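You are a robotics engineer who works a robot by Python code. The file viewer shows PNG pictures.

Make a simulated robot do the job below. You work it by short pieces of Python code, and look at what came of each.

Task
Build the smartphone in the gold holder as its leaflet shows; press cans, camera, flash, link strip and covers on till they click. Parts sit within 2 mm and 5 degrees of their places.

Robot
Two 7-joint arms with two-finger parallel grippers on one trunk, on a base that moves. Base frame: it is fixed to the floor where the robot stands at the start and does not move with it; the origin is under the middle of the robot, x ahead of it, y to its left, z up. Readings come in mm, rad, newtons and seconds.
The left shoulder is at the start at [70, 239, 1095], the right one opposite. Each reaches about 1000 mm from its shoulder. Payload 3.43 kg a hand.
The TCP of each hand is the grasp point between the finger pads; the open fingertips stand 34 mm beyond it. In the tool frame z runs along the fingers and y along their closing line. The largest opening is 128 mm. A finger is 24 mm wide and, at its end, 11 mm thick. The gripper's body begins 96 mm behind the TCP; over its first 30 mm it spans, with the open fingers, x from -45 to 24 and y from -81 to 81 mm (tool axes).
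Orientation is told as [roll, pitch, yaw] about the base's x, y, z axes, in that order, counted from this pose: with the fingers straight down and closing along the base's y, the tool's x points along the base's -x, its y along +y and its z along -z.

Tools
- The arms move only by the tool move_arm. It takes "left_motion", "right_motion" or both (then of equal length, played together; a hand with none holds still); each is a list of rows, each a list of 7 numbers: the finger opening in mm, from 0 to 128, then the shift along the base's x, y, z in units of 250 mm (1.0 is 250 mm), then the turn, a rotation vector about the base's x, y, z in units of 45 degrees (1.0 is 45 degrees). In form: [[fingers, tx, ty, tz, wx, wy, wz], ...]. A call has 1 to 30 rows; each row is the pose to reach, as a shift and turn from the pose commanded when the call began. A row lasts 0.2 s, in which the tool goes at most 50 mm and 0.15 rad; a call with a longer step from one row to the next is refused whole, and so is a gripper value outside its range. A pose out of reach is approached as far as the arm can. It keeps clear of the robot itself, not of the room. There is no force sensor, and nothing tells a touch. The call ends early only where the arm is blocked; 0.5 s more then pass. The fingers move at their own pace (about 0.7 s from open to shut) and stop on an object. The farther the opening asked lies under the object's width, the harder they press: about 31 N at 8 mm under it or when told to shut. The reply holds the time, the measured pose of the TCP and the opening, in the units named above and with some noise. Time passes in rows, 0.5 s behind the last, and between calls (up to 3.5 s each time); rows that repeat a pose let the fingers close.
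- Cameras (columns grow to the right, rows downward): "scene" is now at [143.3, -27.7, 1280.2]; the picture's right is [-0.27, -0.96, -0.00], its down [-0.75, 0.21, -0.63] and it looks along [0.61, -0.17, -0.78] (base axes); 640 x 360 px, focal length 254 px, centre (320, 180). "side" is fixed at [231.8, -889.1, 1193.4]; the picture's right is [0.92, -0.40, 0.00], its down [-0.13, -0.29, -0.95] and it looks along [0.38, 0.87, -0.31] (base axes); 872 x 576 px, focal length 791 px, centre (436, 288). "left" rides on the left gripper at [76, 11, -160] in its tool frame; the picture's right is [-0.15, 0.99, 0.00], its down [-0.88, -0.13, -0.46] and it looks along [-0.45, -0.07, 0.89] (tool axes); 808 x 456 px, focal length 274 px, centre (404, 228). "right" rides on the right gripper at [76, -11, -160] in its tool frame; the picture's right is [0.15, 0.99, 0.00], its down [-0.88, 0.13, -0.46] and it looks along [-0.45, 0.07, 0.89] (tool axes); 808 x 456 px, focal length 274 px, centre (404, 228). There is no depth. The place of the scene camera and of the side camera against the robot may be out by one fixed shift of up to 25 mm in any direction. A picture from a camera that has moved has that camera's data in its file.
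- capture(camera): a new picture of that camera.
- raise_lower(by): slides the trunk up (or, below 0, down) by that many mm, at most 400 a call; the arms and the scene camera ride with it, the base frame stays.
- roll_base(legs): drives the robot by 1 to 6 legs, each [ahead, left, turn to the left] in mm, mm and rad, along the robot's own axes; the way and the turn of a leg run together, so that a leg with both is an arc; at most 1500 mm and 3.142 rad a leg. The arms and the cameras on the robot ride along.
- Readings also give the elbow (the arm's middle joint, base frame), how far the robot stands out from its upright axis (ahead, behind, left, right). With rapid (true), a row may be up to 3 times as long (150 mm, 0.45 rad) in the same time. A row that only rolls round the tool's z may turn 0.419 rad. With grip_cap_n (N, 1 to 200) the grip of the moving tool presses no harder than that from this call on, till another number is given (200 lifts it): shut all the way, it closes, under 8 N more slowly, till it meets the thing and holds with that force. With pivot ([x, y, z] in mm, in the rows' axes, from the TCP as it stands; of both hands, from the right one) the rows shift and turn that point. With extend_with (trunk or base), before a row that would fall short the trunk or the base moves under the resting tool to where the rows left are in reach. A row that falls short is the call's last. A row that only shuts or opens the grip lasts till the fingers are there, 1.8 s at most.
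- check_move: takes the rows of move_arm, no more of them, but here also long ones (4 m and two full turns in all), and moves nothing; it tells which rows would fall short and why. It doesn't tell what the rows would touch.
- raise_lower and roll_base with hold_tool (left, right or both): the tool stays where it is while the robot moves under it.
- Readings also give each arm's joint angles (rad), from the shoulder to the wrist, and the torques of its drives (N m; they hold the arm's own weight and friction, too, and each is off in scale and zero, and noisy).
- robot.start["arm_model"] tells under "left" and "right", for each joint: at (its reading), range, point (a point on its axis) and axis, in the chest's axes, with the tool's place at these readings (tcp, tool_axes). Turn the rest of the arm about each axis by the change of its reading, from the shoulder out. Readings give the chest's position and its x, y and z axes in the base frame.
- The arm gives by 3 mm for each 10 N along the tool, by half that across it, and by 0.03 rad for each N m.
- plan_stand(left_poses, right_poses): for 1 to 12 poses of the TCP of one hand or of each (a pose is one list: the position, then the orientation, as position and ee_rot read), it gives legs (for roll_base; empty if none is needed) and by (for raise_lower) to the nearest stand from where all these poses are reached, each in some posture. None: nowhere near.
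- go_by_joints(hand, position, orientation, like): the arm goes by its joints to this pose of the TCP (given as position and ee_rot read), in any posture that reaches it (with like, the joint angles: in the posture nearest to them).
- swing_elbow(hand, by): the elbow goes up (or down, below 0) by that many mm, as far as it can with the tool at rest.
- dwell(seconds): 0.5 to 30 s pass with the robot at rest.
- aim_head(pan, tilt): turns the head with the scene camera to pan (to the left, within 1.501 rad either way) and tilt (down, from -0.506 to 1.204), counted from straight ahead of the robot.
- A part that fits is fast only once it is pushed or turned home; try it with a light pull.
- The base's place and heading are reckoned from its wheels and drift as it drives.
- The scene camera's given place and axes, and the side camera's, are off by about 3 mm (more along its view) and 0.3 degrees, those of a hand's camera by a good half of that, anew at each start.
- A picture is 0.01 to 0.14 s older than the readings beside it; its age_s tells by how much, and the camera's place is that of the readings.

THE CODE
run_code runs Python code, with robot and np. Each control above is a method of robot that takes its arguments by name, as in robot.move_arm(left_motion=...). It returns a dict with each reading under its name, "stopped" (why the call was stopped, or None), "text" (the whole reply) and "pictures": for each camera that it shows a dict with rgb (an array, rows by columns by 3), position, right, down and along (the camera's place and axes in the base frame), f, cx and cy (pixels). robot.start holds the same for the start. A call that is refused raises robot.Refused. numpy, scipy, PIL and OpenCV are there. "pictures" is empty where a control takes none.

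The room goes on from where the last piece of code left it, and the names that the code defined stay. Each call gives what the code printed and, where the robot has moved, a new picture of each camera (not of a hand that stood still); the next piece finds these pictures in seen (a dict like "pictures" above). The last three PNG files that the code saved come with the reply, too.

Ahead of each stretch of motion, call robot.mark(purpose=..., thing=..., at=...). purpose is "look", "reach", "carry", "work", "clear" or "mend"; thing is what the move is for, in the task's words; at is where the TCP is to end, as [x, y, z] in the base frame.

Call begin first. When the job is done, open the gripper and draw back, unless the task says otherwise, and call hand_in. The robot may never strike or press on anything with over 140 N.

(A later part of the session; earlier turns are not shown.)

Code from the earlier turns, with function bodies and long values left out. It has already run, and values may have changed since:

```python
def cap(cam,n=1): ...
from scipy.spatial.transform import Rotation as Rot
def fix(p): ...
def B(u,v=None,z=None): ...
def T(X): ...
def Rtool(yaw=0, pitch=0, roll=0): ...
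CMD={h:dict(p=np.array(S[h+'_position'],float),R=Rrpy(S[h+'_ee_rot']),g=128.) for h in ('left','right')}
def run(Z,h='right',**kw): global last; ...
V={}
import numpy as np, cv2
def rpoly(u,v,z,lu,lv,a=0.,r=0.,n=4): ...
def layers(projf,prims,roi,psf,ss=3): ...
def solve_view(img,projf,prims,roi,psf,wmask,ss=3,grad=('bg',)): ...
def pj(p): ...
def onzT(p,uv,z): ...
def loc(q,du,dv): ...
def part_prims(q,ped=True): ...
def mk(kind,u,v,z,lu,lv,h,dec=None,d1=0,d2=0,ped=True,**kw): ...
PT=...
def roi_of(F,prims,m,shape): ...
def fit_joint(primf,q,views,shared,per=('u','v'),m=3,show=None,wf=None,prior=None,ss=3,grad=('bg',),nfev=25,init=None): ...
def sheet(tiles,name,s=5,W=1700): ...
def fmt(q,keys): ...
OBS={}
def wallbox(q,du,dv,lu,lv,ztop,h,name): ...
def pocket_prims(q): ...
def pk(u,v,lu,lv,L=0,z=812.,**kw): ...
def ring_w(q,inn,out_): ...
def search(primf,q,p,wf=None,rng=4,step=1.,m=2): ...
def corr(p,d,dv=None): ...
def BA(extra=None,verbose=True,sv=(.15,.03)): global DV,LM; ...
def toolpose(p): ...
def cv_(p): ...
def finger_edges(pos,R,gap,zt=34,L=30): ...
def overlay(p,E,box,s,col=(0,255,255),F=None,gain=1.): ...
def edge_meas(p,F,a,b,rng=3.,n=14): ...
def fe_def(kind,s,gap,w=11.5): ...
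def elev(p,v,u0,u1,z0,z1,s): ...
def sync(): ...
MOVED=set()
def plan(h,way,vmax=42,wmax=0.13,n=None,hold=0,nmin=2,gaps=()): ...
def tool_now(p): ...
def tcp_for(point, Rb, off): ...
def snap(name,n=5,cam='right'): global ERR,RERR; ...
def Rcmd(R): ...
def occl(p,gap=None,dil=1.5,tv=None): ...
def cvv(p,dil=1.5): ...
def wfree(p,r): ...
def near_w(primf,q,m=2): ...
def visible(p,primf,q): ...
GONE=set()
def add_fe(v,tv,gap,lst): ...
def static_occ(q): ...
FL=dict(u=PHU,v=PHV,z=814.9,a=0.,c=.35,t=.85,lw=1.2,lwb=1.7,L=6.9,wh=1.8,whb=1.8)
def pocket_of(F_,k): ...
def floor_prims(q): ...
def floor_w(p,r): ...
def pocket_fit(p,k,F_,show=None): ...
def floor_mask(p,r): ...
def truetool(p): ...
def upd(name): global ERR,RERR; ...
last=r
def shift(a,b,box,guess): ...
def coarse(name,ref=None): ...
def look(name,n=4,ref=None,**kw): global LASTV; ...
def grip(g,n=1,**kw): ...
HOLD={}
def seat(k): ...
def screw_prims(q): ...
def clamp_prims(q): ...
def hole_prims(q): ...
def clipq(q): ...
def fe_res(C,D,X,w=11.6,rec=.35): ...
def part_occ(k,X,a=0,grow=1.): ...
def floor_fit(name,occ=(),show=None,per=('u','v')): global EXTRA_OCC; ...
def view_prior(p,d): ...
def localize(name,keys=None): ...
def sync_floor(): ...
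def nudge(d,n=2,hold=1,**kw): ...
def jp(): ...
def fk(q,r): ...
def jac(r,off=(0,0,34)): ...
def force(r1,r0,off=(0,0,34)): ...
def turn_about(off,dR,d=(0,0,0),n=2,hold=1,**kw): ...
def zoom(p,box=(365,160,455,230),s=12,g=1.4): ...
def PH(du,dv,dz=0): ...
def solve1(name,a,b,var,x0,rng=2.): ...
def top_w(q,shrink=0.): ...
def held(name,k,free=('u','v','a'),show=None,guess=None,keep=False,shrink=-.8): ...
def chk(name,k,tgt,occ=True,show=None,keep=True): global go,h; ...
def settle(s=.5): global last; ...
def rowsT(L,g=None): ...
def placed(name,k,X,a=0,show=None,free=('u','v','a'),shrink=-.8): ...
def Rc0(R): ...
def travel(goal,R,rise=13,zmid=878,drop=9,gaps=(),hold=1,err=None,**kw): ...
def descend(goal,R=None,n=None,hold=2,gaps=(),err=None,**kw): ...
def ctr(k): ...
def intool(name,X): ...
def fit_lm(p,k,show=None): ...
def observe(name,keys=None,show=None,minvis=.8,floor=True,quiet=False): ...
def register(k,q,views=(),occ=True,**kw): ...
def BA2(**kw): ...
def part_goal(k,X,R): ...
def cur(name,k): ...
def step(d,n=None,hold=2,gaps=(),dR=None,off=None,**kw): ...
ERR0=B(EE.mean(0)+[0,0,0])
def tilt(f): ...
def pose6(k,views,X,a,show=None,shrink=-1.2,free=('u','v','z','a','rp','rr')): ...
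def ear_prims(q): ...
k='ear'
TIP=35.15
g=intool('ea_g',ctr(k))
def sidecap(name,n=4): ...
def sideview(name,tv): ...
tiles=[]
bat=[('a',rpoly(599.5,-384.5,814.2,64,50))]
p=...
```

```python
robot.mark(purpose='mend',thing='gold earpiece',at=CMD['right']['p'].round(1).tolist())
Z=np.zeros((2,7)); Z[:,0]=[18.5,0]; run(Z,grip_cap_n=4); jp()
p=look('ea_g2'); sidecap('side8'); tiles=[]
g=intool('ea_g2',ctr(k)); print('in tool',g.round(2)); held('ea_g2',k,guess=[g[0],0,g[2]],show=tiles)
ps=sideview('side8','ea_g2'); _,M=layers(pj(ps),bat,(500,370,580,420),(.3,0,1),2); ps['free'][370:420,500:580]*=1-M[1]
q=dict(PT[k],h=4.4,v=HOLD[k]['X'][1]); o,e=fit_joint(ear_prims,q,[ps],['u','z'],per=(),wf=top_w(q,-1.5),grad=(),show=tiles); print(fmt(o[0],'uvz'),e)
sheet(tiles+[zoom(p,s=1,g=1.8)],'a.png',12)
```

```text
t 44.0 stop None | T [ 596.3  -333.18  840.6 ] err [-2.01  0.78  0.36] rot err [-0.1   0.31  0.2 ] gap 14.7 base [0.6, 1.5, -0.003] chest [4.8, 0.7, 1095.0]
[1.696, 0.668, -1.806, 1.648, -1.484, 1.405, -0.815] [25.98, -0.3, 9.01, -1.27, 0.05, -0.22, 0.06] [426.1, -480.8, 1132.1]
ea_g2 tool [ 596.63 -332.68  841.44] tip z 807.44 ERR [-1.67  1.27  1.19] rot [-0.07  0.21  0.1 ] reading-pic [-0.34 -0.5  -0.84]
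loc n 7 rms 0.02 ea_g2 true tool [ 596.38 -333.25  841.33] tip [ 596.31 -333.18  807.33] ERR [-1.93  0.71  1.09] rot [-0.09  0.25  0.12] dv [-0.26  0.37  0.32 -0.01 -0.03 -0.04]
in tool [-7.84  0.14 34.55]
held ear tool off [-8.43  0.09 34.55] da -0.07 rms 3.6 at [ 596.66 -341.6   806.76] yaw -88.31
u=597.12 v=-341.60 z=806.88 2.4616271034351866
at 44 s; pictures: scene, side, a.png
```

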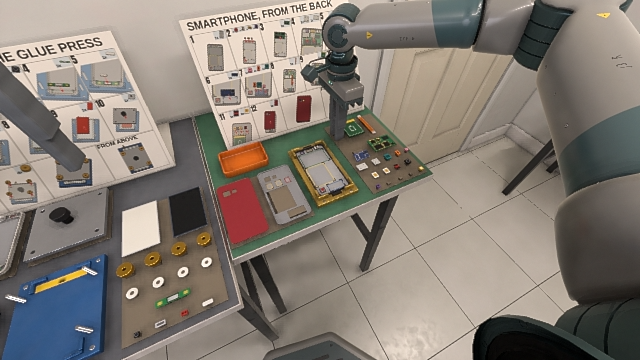

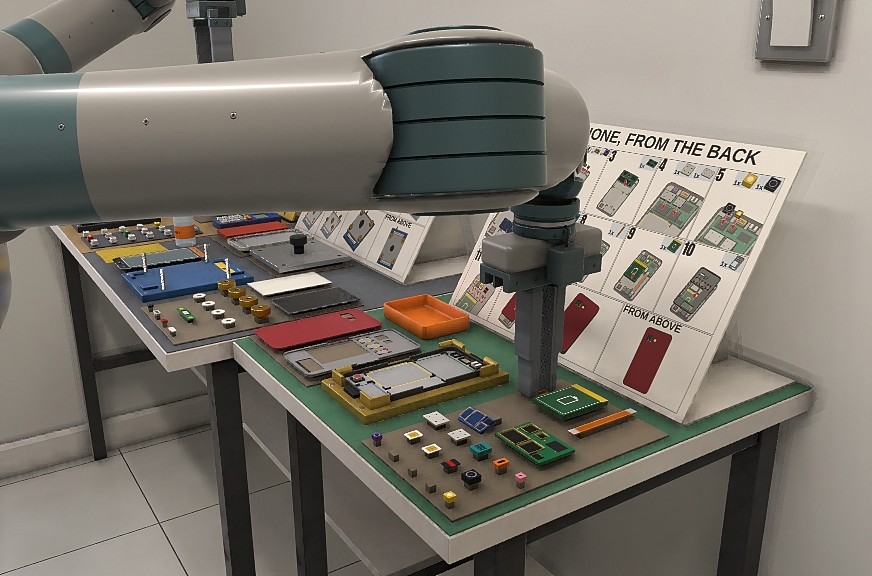

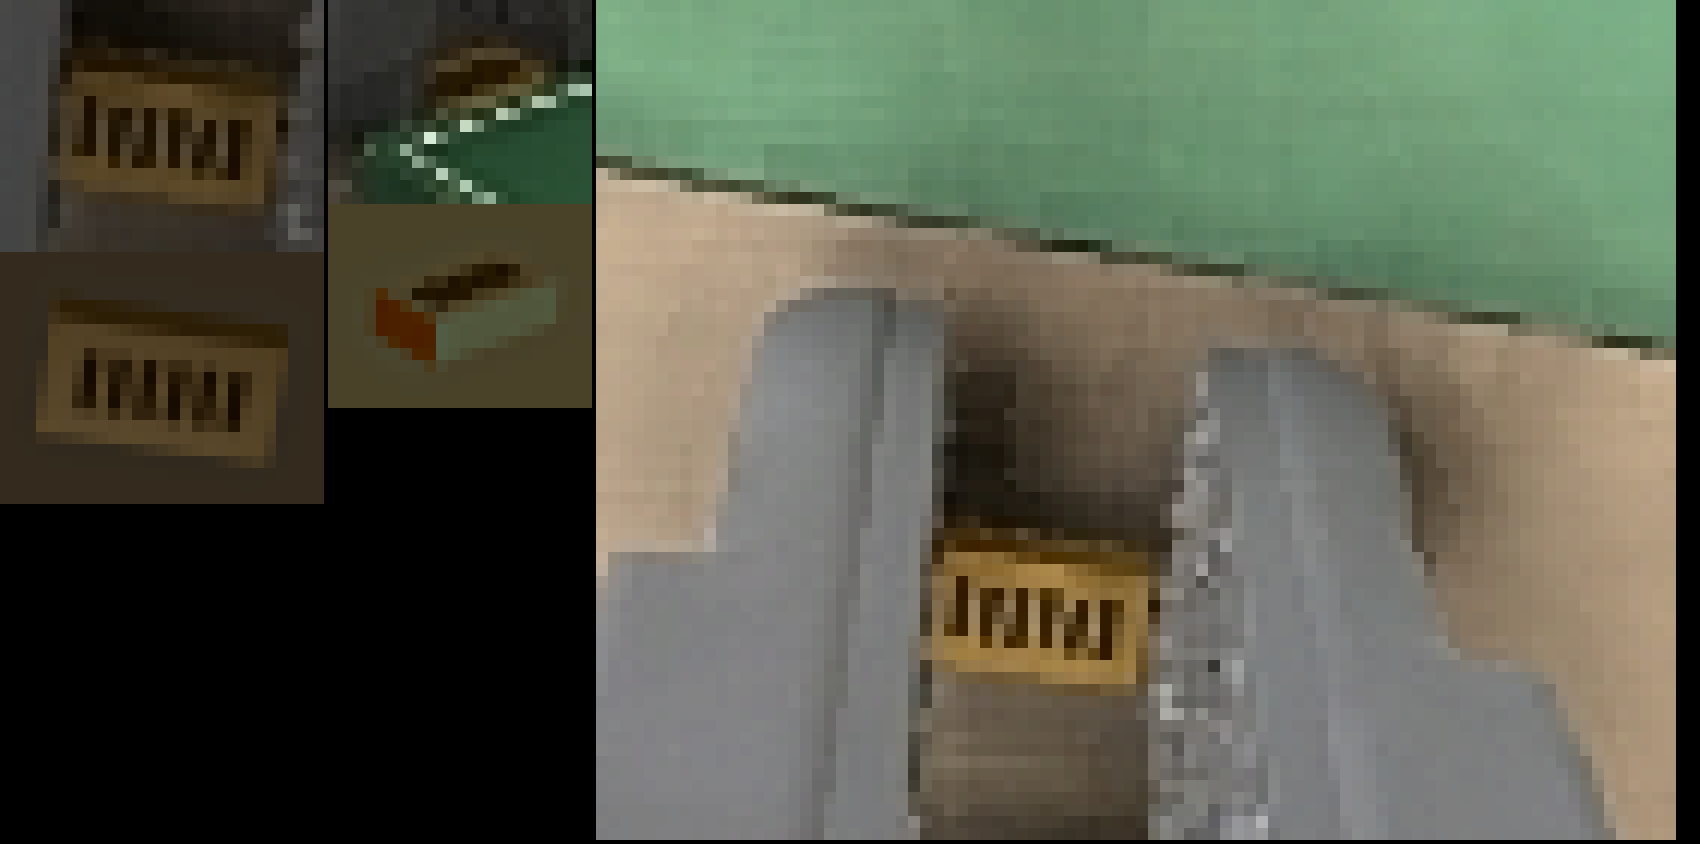

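```python
GONE.add(k); HOLD[k]=dict(off=np.array([-8.33,.09,34.3]),da=0.); PT[k]['h']=4.4
tg=seat(k)+[0,0,4.4]; Rp=Rtool(FL['a'])
def travel(goal,R,rise=13,zmid=878,drop=9,gaps=(),hold=2,err=None,**kw):
    c=CMD['right']['p']; g=goal-(ERR0 if err is None else err); R1=Rc0(R); w=Rot.from_matrix(R1@CMD['right']['R'].T).as_rotvec(); Rf=lambda f:Rot.from_rotvec(w*f).as_matrix()@CMD['right']['R']
    mid=(c+g)/2; mid[2]=max(zmid,c[2]+rise+3,g[2]+drop+3)
    Z=plan('right',[(c+[0,0,rise],None),(mid,Rf(.5)),(g+[0,0,drop],R1),(g,R1)],hold=hold,gaps=gaps,wmax=.17,vmax=45); print('rows',len(Z)); return run(Z,**kw)
robot.mark(purpose='carry',thing='gold earpiece',at=part_goal(k,tg+[0,0,1.3],Rp).round(1).tolist())
travel(part_goal(k,tg+[0,0,5.5],Rp),Rp,rise=20,zmid=875,drop=11,err=B([-1.6,0,.8])); jp(); REF=last
tiles=[]; p=look('ea_p1',ref='se_r'); h=held('ea_p1',k,show=tiles,keep=True); d=floor_fit('ea_p1',part_occ(k,h['X'])); go=tg+d-h['X']; print('to go',go.round(2))
sheet(tiles+[zoom(p,s=1,g=1.5)],'a.png',12)
```

```text
rows 25
t 49.2 stop None | T [ 559.59 -238.16  857.4 ] err [-2.64  1.    0.61] rot err [-0.25 -0.11 -0.17] gap 14.7 base [0.6, 1.5, -0.003] chest [5.1, 0.1, 1093.0]
[1.693, 0.569, -1.737, 1.815, -1.501, 1.45, -2.073] [25.17, -0.07, 8.81, -1.34, -0.12, -0.31, -0.01] [447.6, -441.7, 1134.0]
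ea_p1 tool [ 560.33 -237.94  857.14] tip z 823.14 ERR [-1.89  1.22  0.35] rot [-0.26 -0.03 -0.13] reading-pic [-0.74 -0.22  0.26]
loc n 6 rms 0.02 ea_p1 true tool [ 560.16 -238.55  857.6 ] tip [ 560.19 -238.66  823.6 ] ERR [-2.06  0.61  0.81] rot [-0.26 -0.05 -0.16] dv [-0.52 -0.07 -0.52 -0.02 -0.02  0.02]
held ear tool off [-8.32  0.08 34.3 ] da -0.36 rms 4.6 at [ 568.52 -238.64  823.31] yaw -0.44
floor offset [-0.    0.06  0.  ] da 0.00 rms 7.0
to go [ 0.43 -0.42 -5.52]
at 49 s; pictures: scene, right, side, a.png
```

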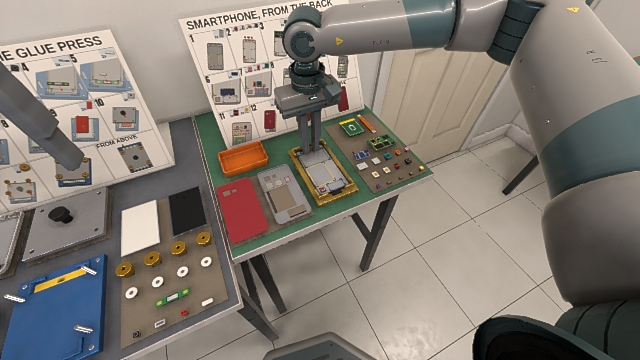

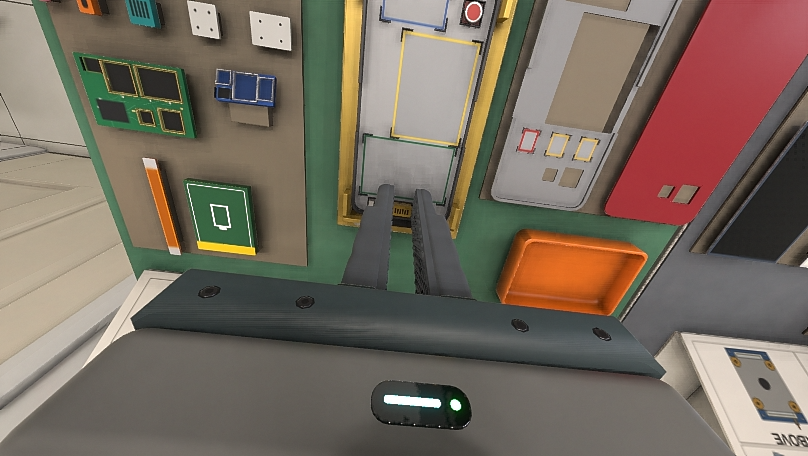

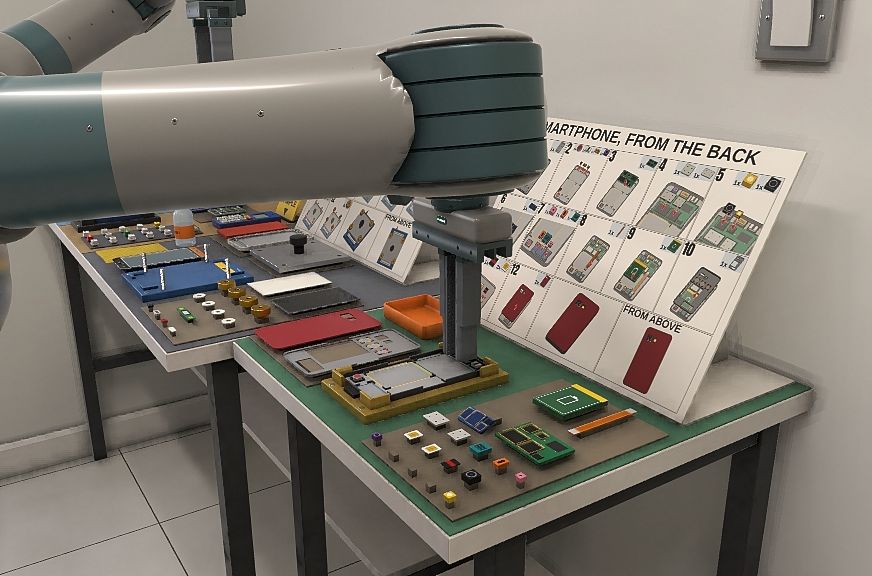

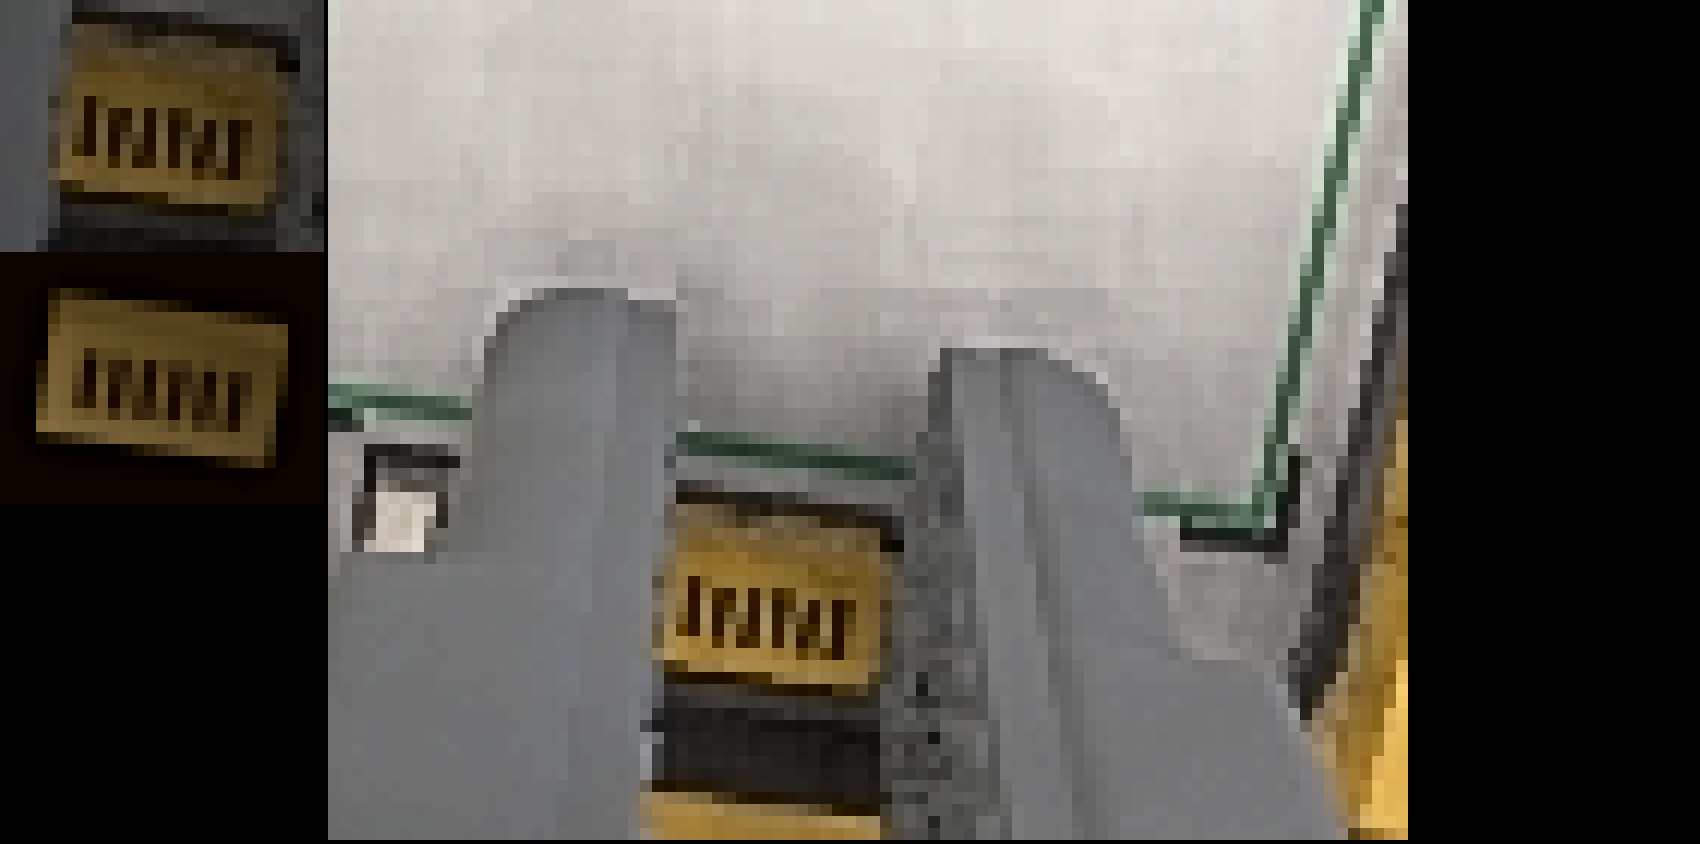

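```python
step(go+[0,0,2.9],n=2); p=chk('ea_p2',k,tg)
if np.abs(go[:2]).max()<.8:
    step([go[0]*.8,go[1]*.8,go[2]+1.25],n=1); print('force',force(last,REF)[0].round(1)); p=chk('ea_p3',k,tg)
```

```text
step [ 0.43 -0.42 -2.62]
t 50.0 stop None | T [ 561.92 -239.88  855.6 ] err [-0.73 -0.31  1.43] rot err [-0.25 -0.11 -0.17] gap 14.7 base [0.6, 1.5, -0.003] chest [4.5, 0.1, 1092.9]
ea_p2 tool [ 560.94 -239.34  855.93] tip z 821.93 ERR [-1.71  0.23  1.77] rot [-0.19 -0.16 -0.16] reading-pic [ 0.98 -0.54 -0.33]
loc n 6 rms 0.03 ea_p2 true tool [ 560.55 -239.44  855.68] tip [ 560.62 -239.52  821.68] ERR [-2.11  0.14  1.51] rot [-0.21 -0.13 -0.15] dv [ 0.02 -0.36  0.04  0.04 -0.02 -0.02]
held ear tool off [-8.33  0.08 34.3 ] da -0.30 rms 4.6 at [ 568.95 -239.49  821.4 ] yaw -0.43
floor offset [0.02 0.04 0.  ] da 0.00 rms 7.2
to go [ 0.02  0.42 -3.61]
step [ 0.02  0.34 -2.36]
t 50.7 stop None | T [ 560.67 -238.95  852.7 ] err [-2.    0.29  0.89] rot err [-0.25 -0.11 -0.17] gap 14.7 base [0.6, 1.5, -0.003] chest [4.5, 0.0, 1092.9]
force [-0.4  0.2  0.7]
ea_p3 tool [ 560.05 -238.21  852.29] tip z 818.29 ERR [-2.62  1.03  0.48] rot [-0.26 -0.07 -0.08] reading-pic [ 0.61 -0.74  0.41]
loc n 6 rms 0.02 ea_p3 true tool [ 560.81 -238.84  852.8 ] tip [ 560.88 -238.96  818.8 ] ERR [-1.86  0.4   0.99] rot [-0.27 -0.1  -0.16] dv [-0.57  0.71 -0.15 -0.04 -0.06  0.07]
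held ear tool off [-8.35  0.08 34.3 ] da -0.48 rms 4.6 at [ 569.21 -238.93  818.51] yaw -0.44
floor offset [0.   0.05 0.  ] da 0.00 rms 7.2
to go [-0.25 -0.13 -0.73]
at 51 s; pictures: scene, right, side
```

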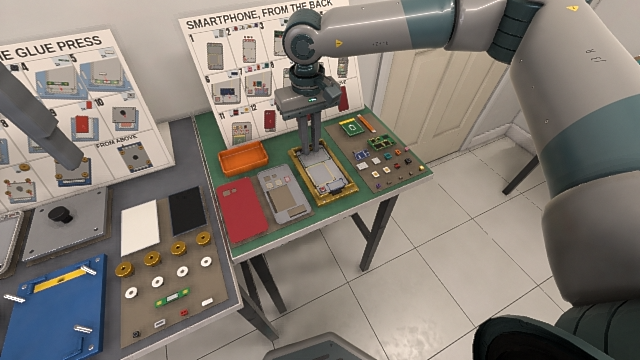

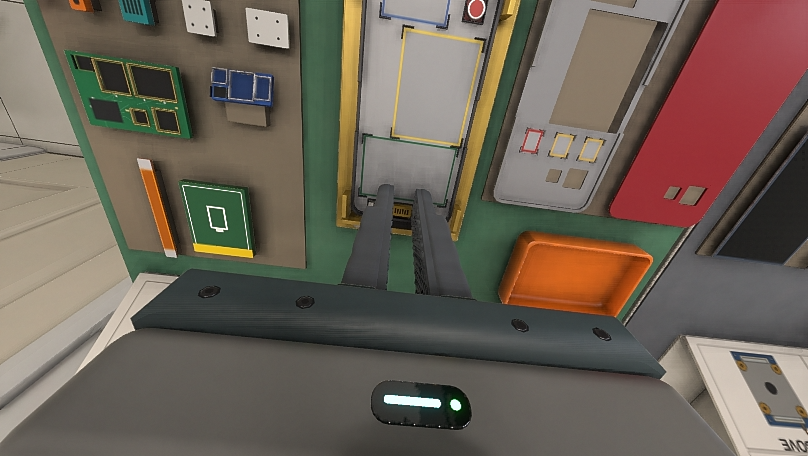

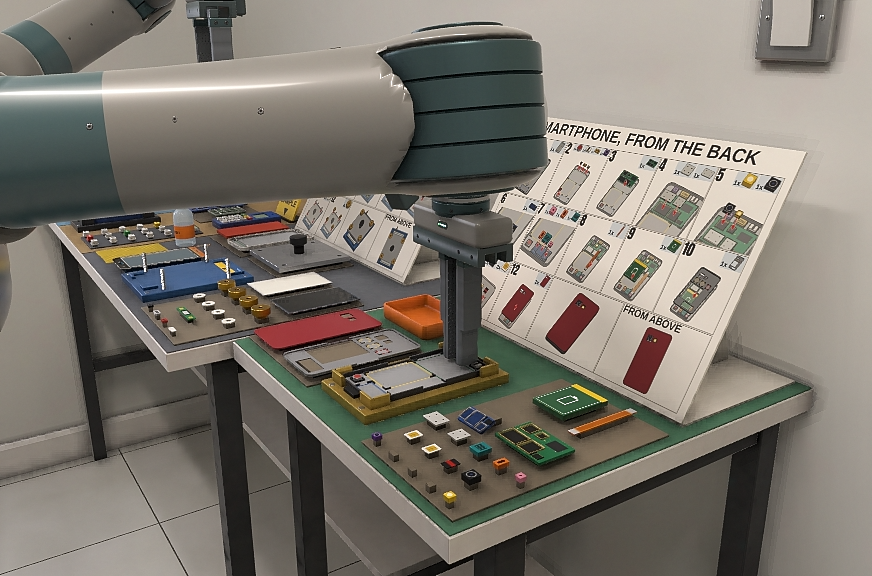

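```python
robot.mark(purpose='clear',thing='gold earpiece',at=CMD['right']['p'].round(1).tolist())
grip(18.3,1); p=look('ea_r'); tiles=[]; q=placed('ea_r',k,tg,FL['a'],show=tiles); register(k,q,['ea_r'])
k='fcam'; PT[k].update(a=-.3,lu=8.,lv=8.,h=4.4); Rp=Rtool(-.3); OFF=np.array([-8.5,0,33.9]); goal=tcp_for(ctr(k),Rp,OFF)
robot.mark(purpose='reach',thing='purple front camera',at=goal.round(1).tolist())
travel(goal+[0,0,6.5],Rp,gaps=[(3,13.5)],zmid=872); p=look('fc_h',ref='se_h'); print([x for x in OBS if 'fc_h' in OBS[x]],'in tool',intool('fc_h',ctr(k)).round(2))
sidecap('side9'); pose6('ear@',['ea_r','side9'],tg,FL['a'],tiles); pose6('sensor@',['se_r','side9'],seat('sensor')+[0,0,4.5],FL['a'],tiles)
sheet(tiles+[zoom(p,s=1,g=1.5)],'a.png',12)
```

```text
t 51.4 stop None | T [ 560.24 -239.08  852.8 ] err [-2.43  0.16  0.99] rot err [-0.25  0.   -0.17] gap 18.7 base [0.6, 1.5, -0.003] chest [4.5, 0.0, 1092.9]
ea_r tool [ 559.64 -238.4   852.3 ] tip z 818.30 ERR [-3.03  0.84  0.49] rot [-0.27  0.   -0.06] reading-pic [ 0.6  -0.69  0.5 ]
loc n 6 rms 0.03 ea_r true tool [ 560.36 -239.02  852.81] tip [ 560.38 -239.13  818.81] ERR [-2.31  0.22  1.  ] rot [-0.28 -0.03 -0.15] dv [-0.56  0.72 -0.16 -0.02 -0.05  0.07]
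placed ear off seat [0.23 0.25 0.  ] yaw -0.13 rms 6.4
{'ear@': (-0.01, 0.0)}
rows 12
t 54.6 stop None | T [ 387.04 -335.13  855.1 ] err [-2.26  0.07  1.91] rot err [-0.14 -0.11 -0.15] gap 12.5 base [0.6, 1.5, -0.003] chest [1.6, -0.4, 1096.4]
fc_h tool [ 388.11 -334.52  853.72] tip z 819.72 ERR [-1.2   0.68  0.53] rot [-0.09 -0.14 -0.16] reading-pic [-1.06 -0.61  1.38]
loc n 6 rms 0.10 fc_h true tool [ 387.52 -334.51  854.16] tip [ 387.6  -334.54  820.16] ERR [-1.78  0.69  0.97] rot [-0.13 -0.14 -0.12] dv [ 0.15 -0.28 -0.65  0.01 -0.02 -0.05]
['flash', 'fcam', 'cam', 'sd', 'p_sub', 'motor@'] in tool [-8.81  0.01 40.49]
ear@ off [0.08 0.25 0.21] yaw 0.0 pitch -1.5 roll 0.2 rms 6.3
sensor@ off [ 0.49 -0.14 -0.35] yaw -0.3 pitch -1.9 roll 0.7 rms 7.0
at 55 s; pictures: scene, right, side, a.png
```

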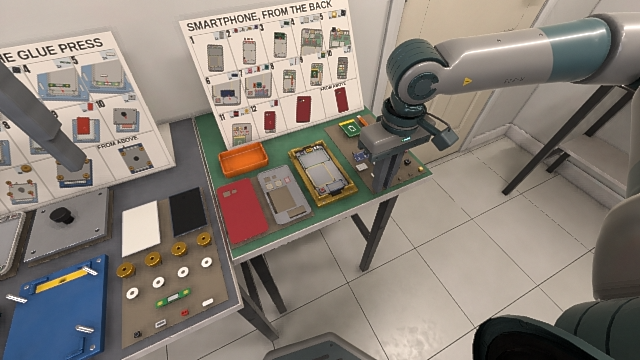

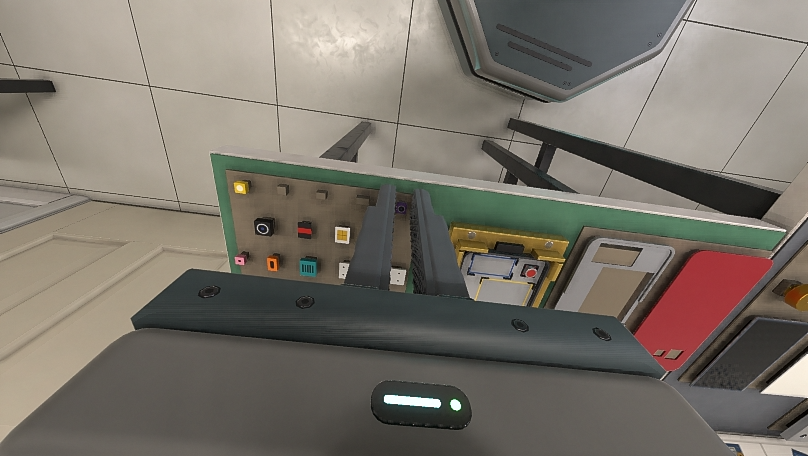

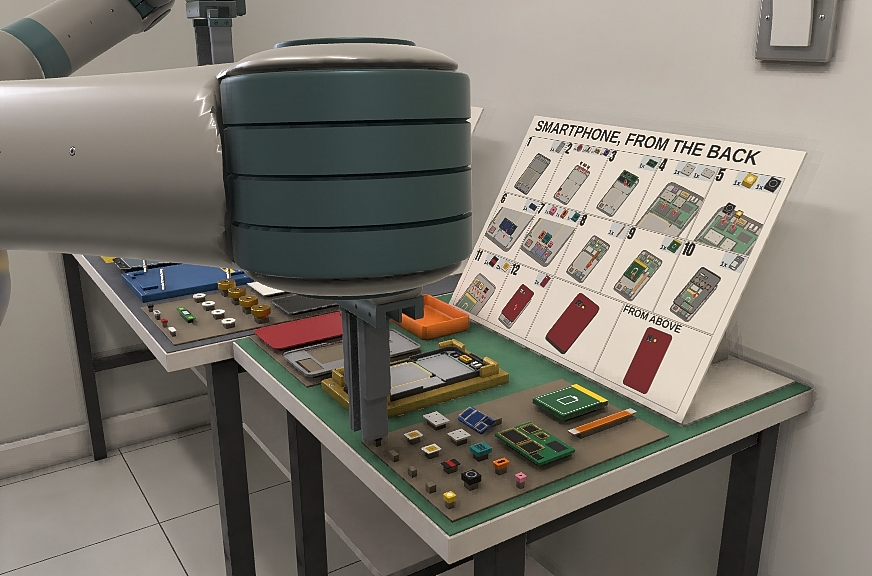

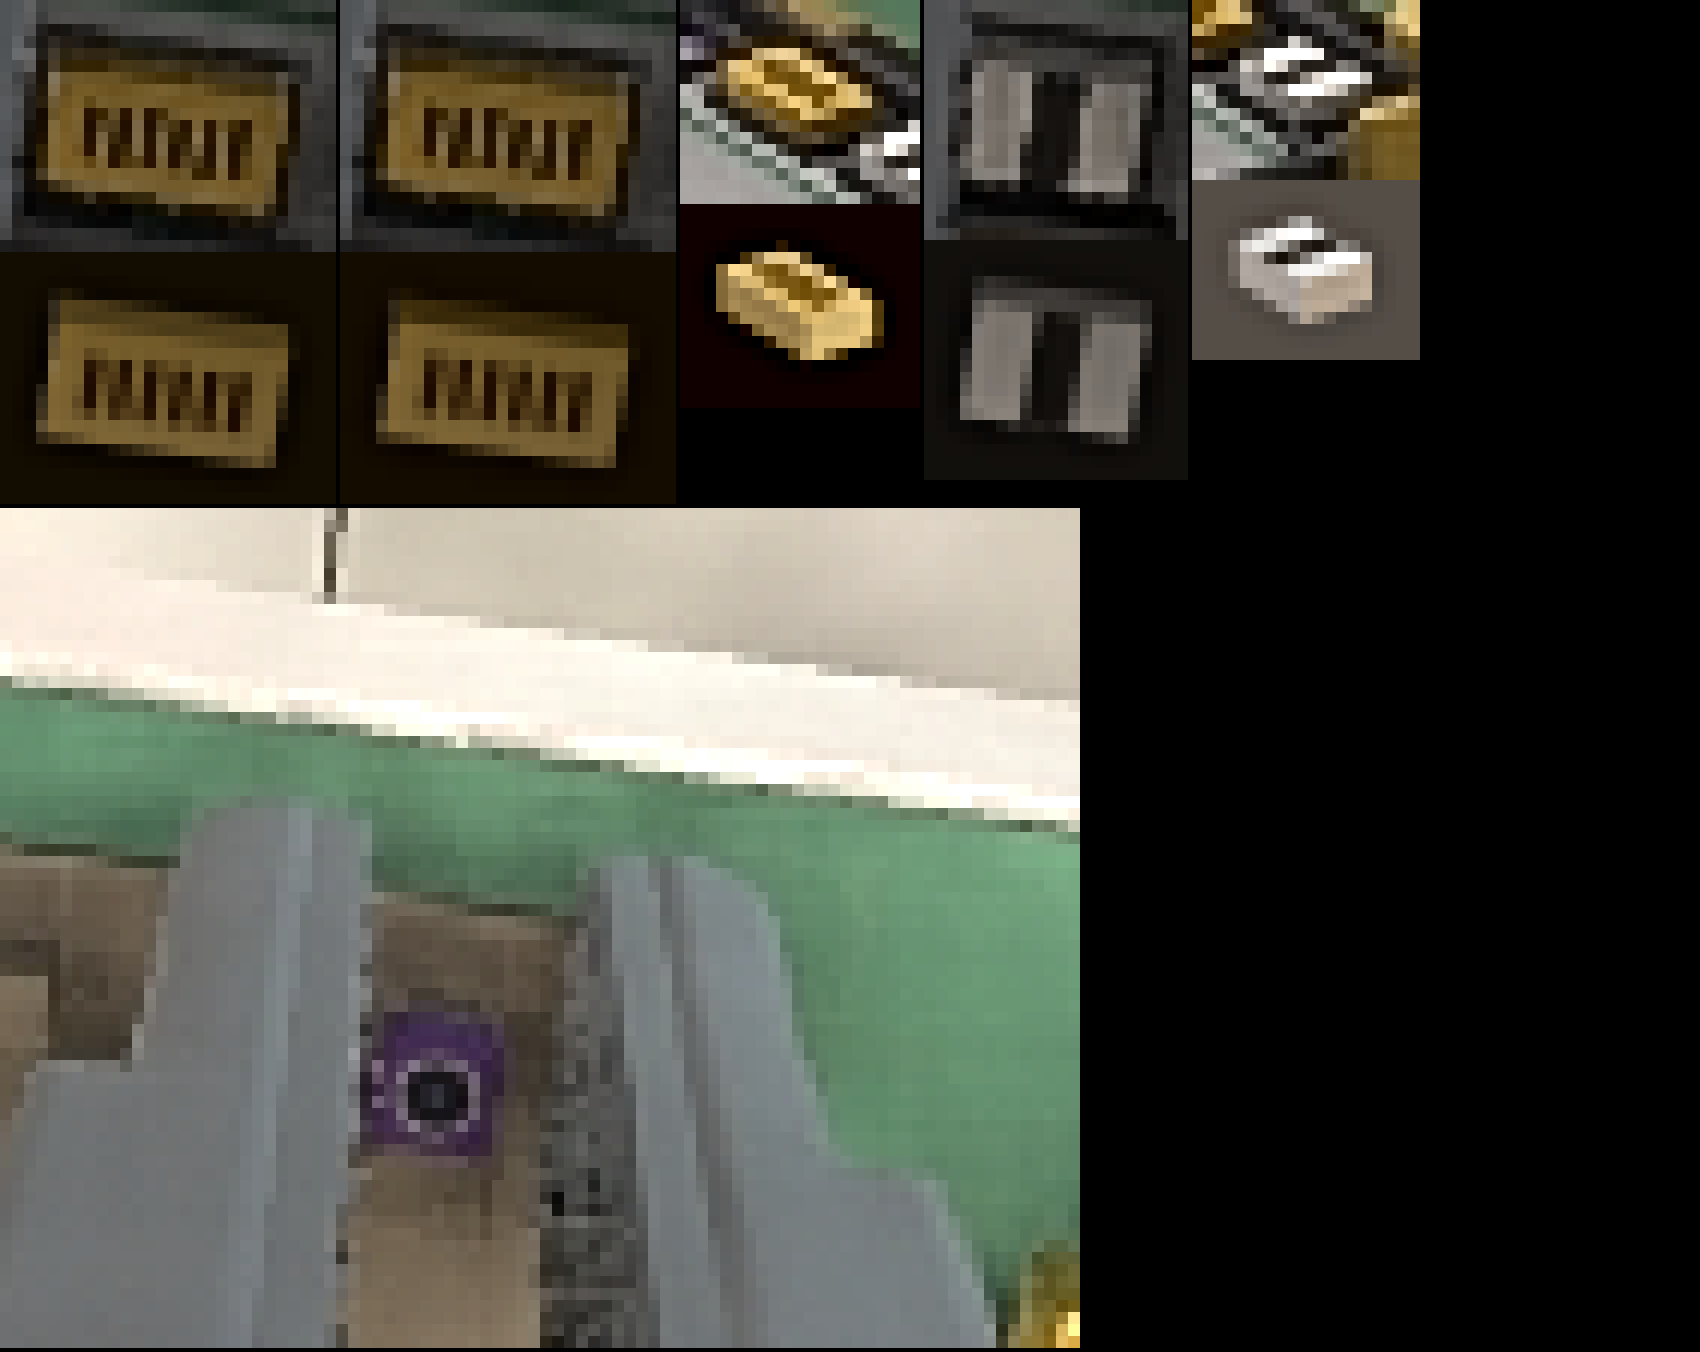

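```python
def pick_down(k,tag,goal,Rp,zrange,gripN=4,ytol=1.2):
    descend(goal,Rp); p=look(tag+'_d'); g=intool(tag+'_d',ctr(k)); print('in tool',g.round(2))
    if not(zrange[0]<g[2]<zrange[1] and abs(g[1])<ytol): print('NOT CLOSING'); return None
    return close_on(k,tag,gripN,g)
def close_on(k,tag,gripN,g0):
    MOVED.add(k); grip(0,1,grip_cap_n=gripN); jp(); p=look(tag+'_g'); g=intool(tag+'_g',ctr(k)); print('in tool',g.round(2)); HOLD[k]=dict(da=0.)
    held(tag+'_g',k,guess=[g[0],0,(g[2]+min(g0[2],g[2]))/2],show=tiles); return p
tiles=[]; p=pick_down(k,'fc',goal,Rp,(33.3,34.3))
if p: sheet(tiles+[zoom(p,s=1,g=1.8)],'a.png',12)
```

```text
step [ 0.41 -0.05 -6.57]
t 55.6 stop None | T [ 388.85 -335.86  846.8 ] err [-0.86 -0.61  0.18] rot err [-0.19 -0.13 -0.27] gap 12.5 base [0.6, 1.5, -0.003] chest [1.7, -0.4, 1096.4]
fc_d tool [ 388.72 -334.99  848.38] tip z 814.38 ERR [-1.    0.26  1.76] rot [-0.11 -0.17 -0.27] reading-pic [ 0.13 -0.86 -1.58]
loc n 6 rms 0.10 fc_d true tool [ 388.62 -334.49  847.16] tip [ 388.62 -334.49  813.16] ERR [-1.09  0.76  0.55] rot [-0.13 -0.15 -0.27] dv [ 0.54 -0.52  1.07  0.02 -0.01 -0.01]
in tool [-7.8  -0.06 33.48]
t 57.0 stop None | T [ 388.42 -335.98  846.4 ] err [-1.29 -0.73 -0.22] rot err [-0.13  0.04 -0.21] gap 7.2 base [0.6, 1.5, -0.003] chest [1.7, -0.4, 1096.4]
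[1.705, 0.993, -1.777, 2.342, -1.585, 1.454, -1.963] [17.95, -1.74, 7.48, -0.2, 0.08, -0.16, 0.05] [327.0, -580.3, 1124.9]
fc_g tool [ 388.   -334.77  847.23] tip z 813.23 ERR [-1.71  0.48  0.62] rot [-0.08  0.03 -0.28] reading-pic [ 0.42 -1.21 -0.83]
loc n 6 rms 0.11 fc_g true tool [ 388.11 -334.7   846.75] tip [ 388.02 -334.67  812.75] ERR [-1.6   0.55  0.13] rot [-0.08  0.01 -0.26] dv [ 0.04 -0.16  0.48 -0.01  0.   -0.02]
in tool [-8.4   0.14 33.04]
held fcam tool off [-8.94  0.14 33.04] da -0.66 rms 1.2 at [ 396.97 -334.61  813.69] yaw -1.09
at 57 s; pictures: scene, right, side, a.png
```

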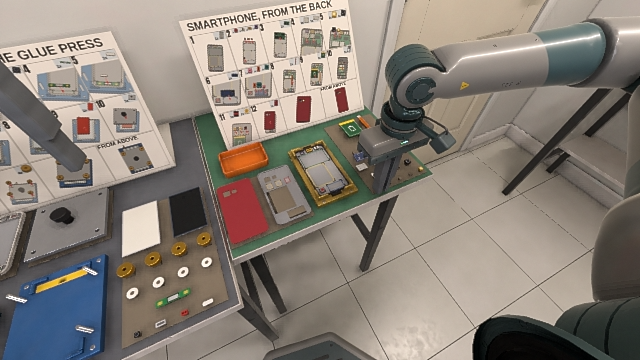

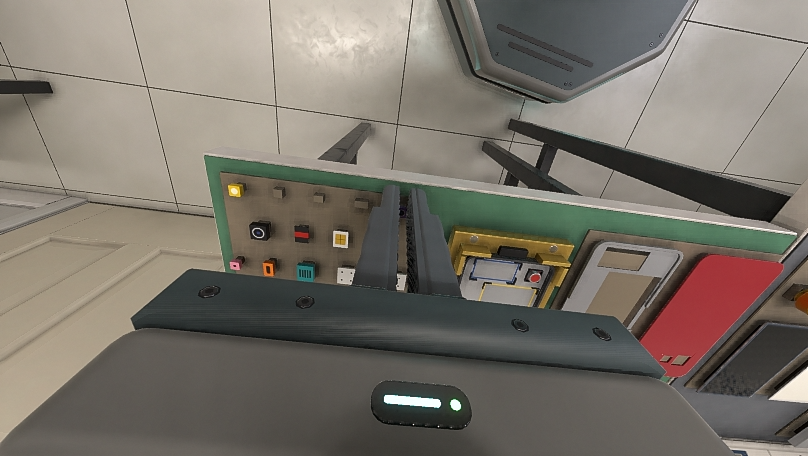

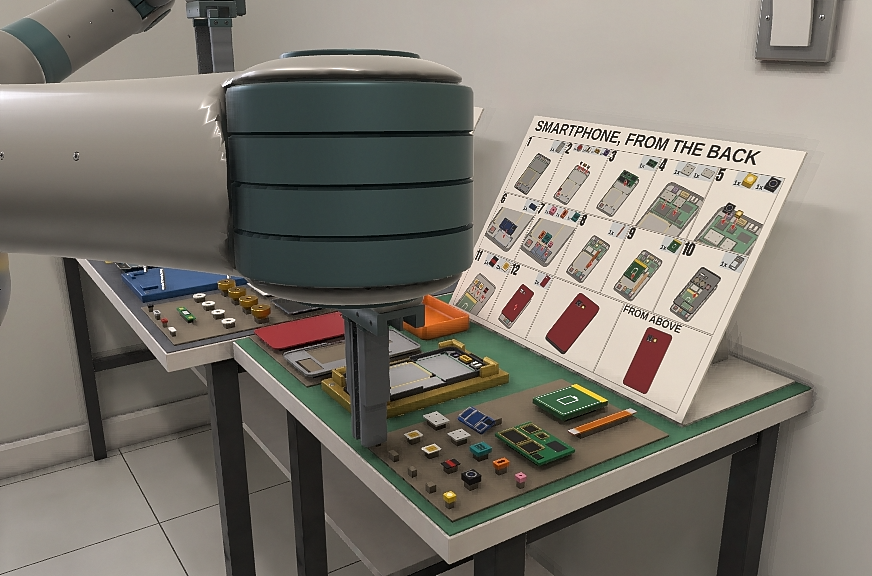

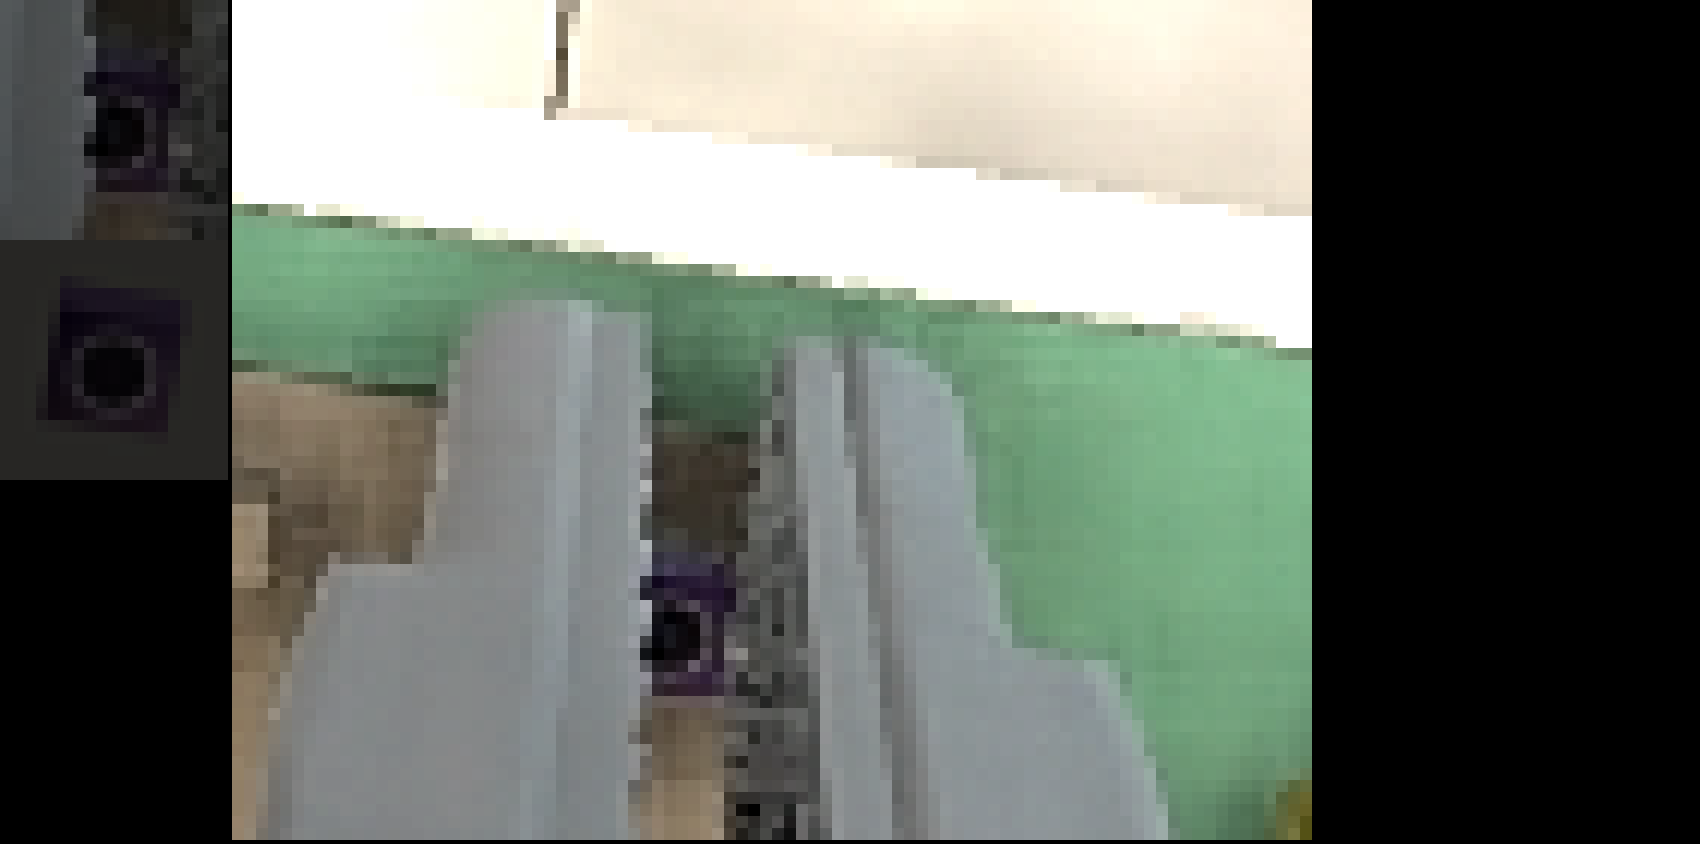

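```python
GONE.add(k); HOLD[k]=dict(off=np.array([-8.85,.08,33.0]),da=0.); tg=seat(k)+[0,0,4.4]; Rp=Rtool(FL['a'])
robot.mark(purpose='carry',thing='purple front camera',at=part_goal(k,tg+[0,0,2],Rp).round(1).tolist())
travel(part_goal(k,tg+[0,0,6.3],Rp),Rp,rise=17,zmid=874,drop=10,err=B([-1.8,.4,.9])); jp(); REF=last
tiles=[]; p=look('fc_p1',ref='ea_r'); h=held('fc_p1',k,show=tiles,keep=True); d=floor_fit('fc_p1',part_occ(k,h['X'])); go=tg+d-h['X']; print('to go',go.round(2))
step(go+[0,0,3.7],n=2); p=chk('fc_p2',k,tg,show=None)
sheet(tiles+[zoom(p,s=1,g=1.8)],'a.png',12)
```

```text
rows 12
t 60.0 stop None | T [ 562.43 -218.96  857.5 ] err [0.46 0.59 1.31] rot err [-0.08  0.17 -0.11] gap 7.2 base [0.6, 1.5, -0.003] chest [3.9, 1.5, 1097.5]
[1.686, 0.529, -1.738, 1.803, -1.501, 1.442, -2.046] [25.91, 0.7, 8.67, -0.74, -0.01, -0.19, 0.0] [456.0, -431.0, 1137.7]
fc_p1 tool [ 561.7  -218.29  856.8 ] tip z 822.80 ERR [-0.26  1.26  0.61] rot [-0.08  0.18 -0.2 ] reading-pic [ 0.73 -0.67  0.7 ]
loc n 6 rms 0.06 fc_p1 true tool [ 561.89 -218.71  857.23] tip [ 561.79 -218.72  823.23] ERR [-0.08  0.85  1.05] rot [-0.1   0.16 -0.14] dv [-0.45  0.27 -0.33 -0.01  0.01 -0.07]
held fcam tool off [-8.92  0.14 33.  ] da -1.02 rms 1.6 at [ 570.65 -218.7   824.21] yaw -0.42
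floor offset [0.04 0.05 0.  ] da 0.00 rms 7.3
to go [-1.58 -0.36 -6.42]
step [-1.58 -0.36 -2.72]
t 60.9 stop None | T [ 558.62 -218.7   854.6 ] err [-1.77  1.22  1.13] rot err [-0.19  0.17 -0.11] gap 7.2 base [0.6, 1.5, -0.003] chest [3.9, 1.5, 1097.5]
fc_p2 tool [ 558.15 -219.93  854.53] tip z 820.53 ERR [-2.23 -0.02  1.07] rot [-0.1   0.15 -0.19] reading-pic [0.46 1.23 0.07]
loc n 7 rms 0.07 fc_p2 true tool [ 558.98 -219.15  854.64] tip [ 558.93 -219.18  820.64] ERR [-1.41  0.77  1.17] rot [-0.14  0.08 -0.16] dv [ 0.75  0.67  0.32 -0.06 -0.03 -0.04]
held fcam tool off [-8.91  0.14 33.  ] da -1.71 rms 1.4 at [ 567.78 -219.17  821.63] yaw -0.44
floor offset [0.04 0.06 0.  ] da 0.00 rms 7.4
to go [ 1.28  0.11 -3.84]
at 61 s; pictures: scene, right, side, a.png
```

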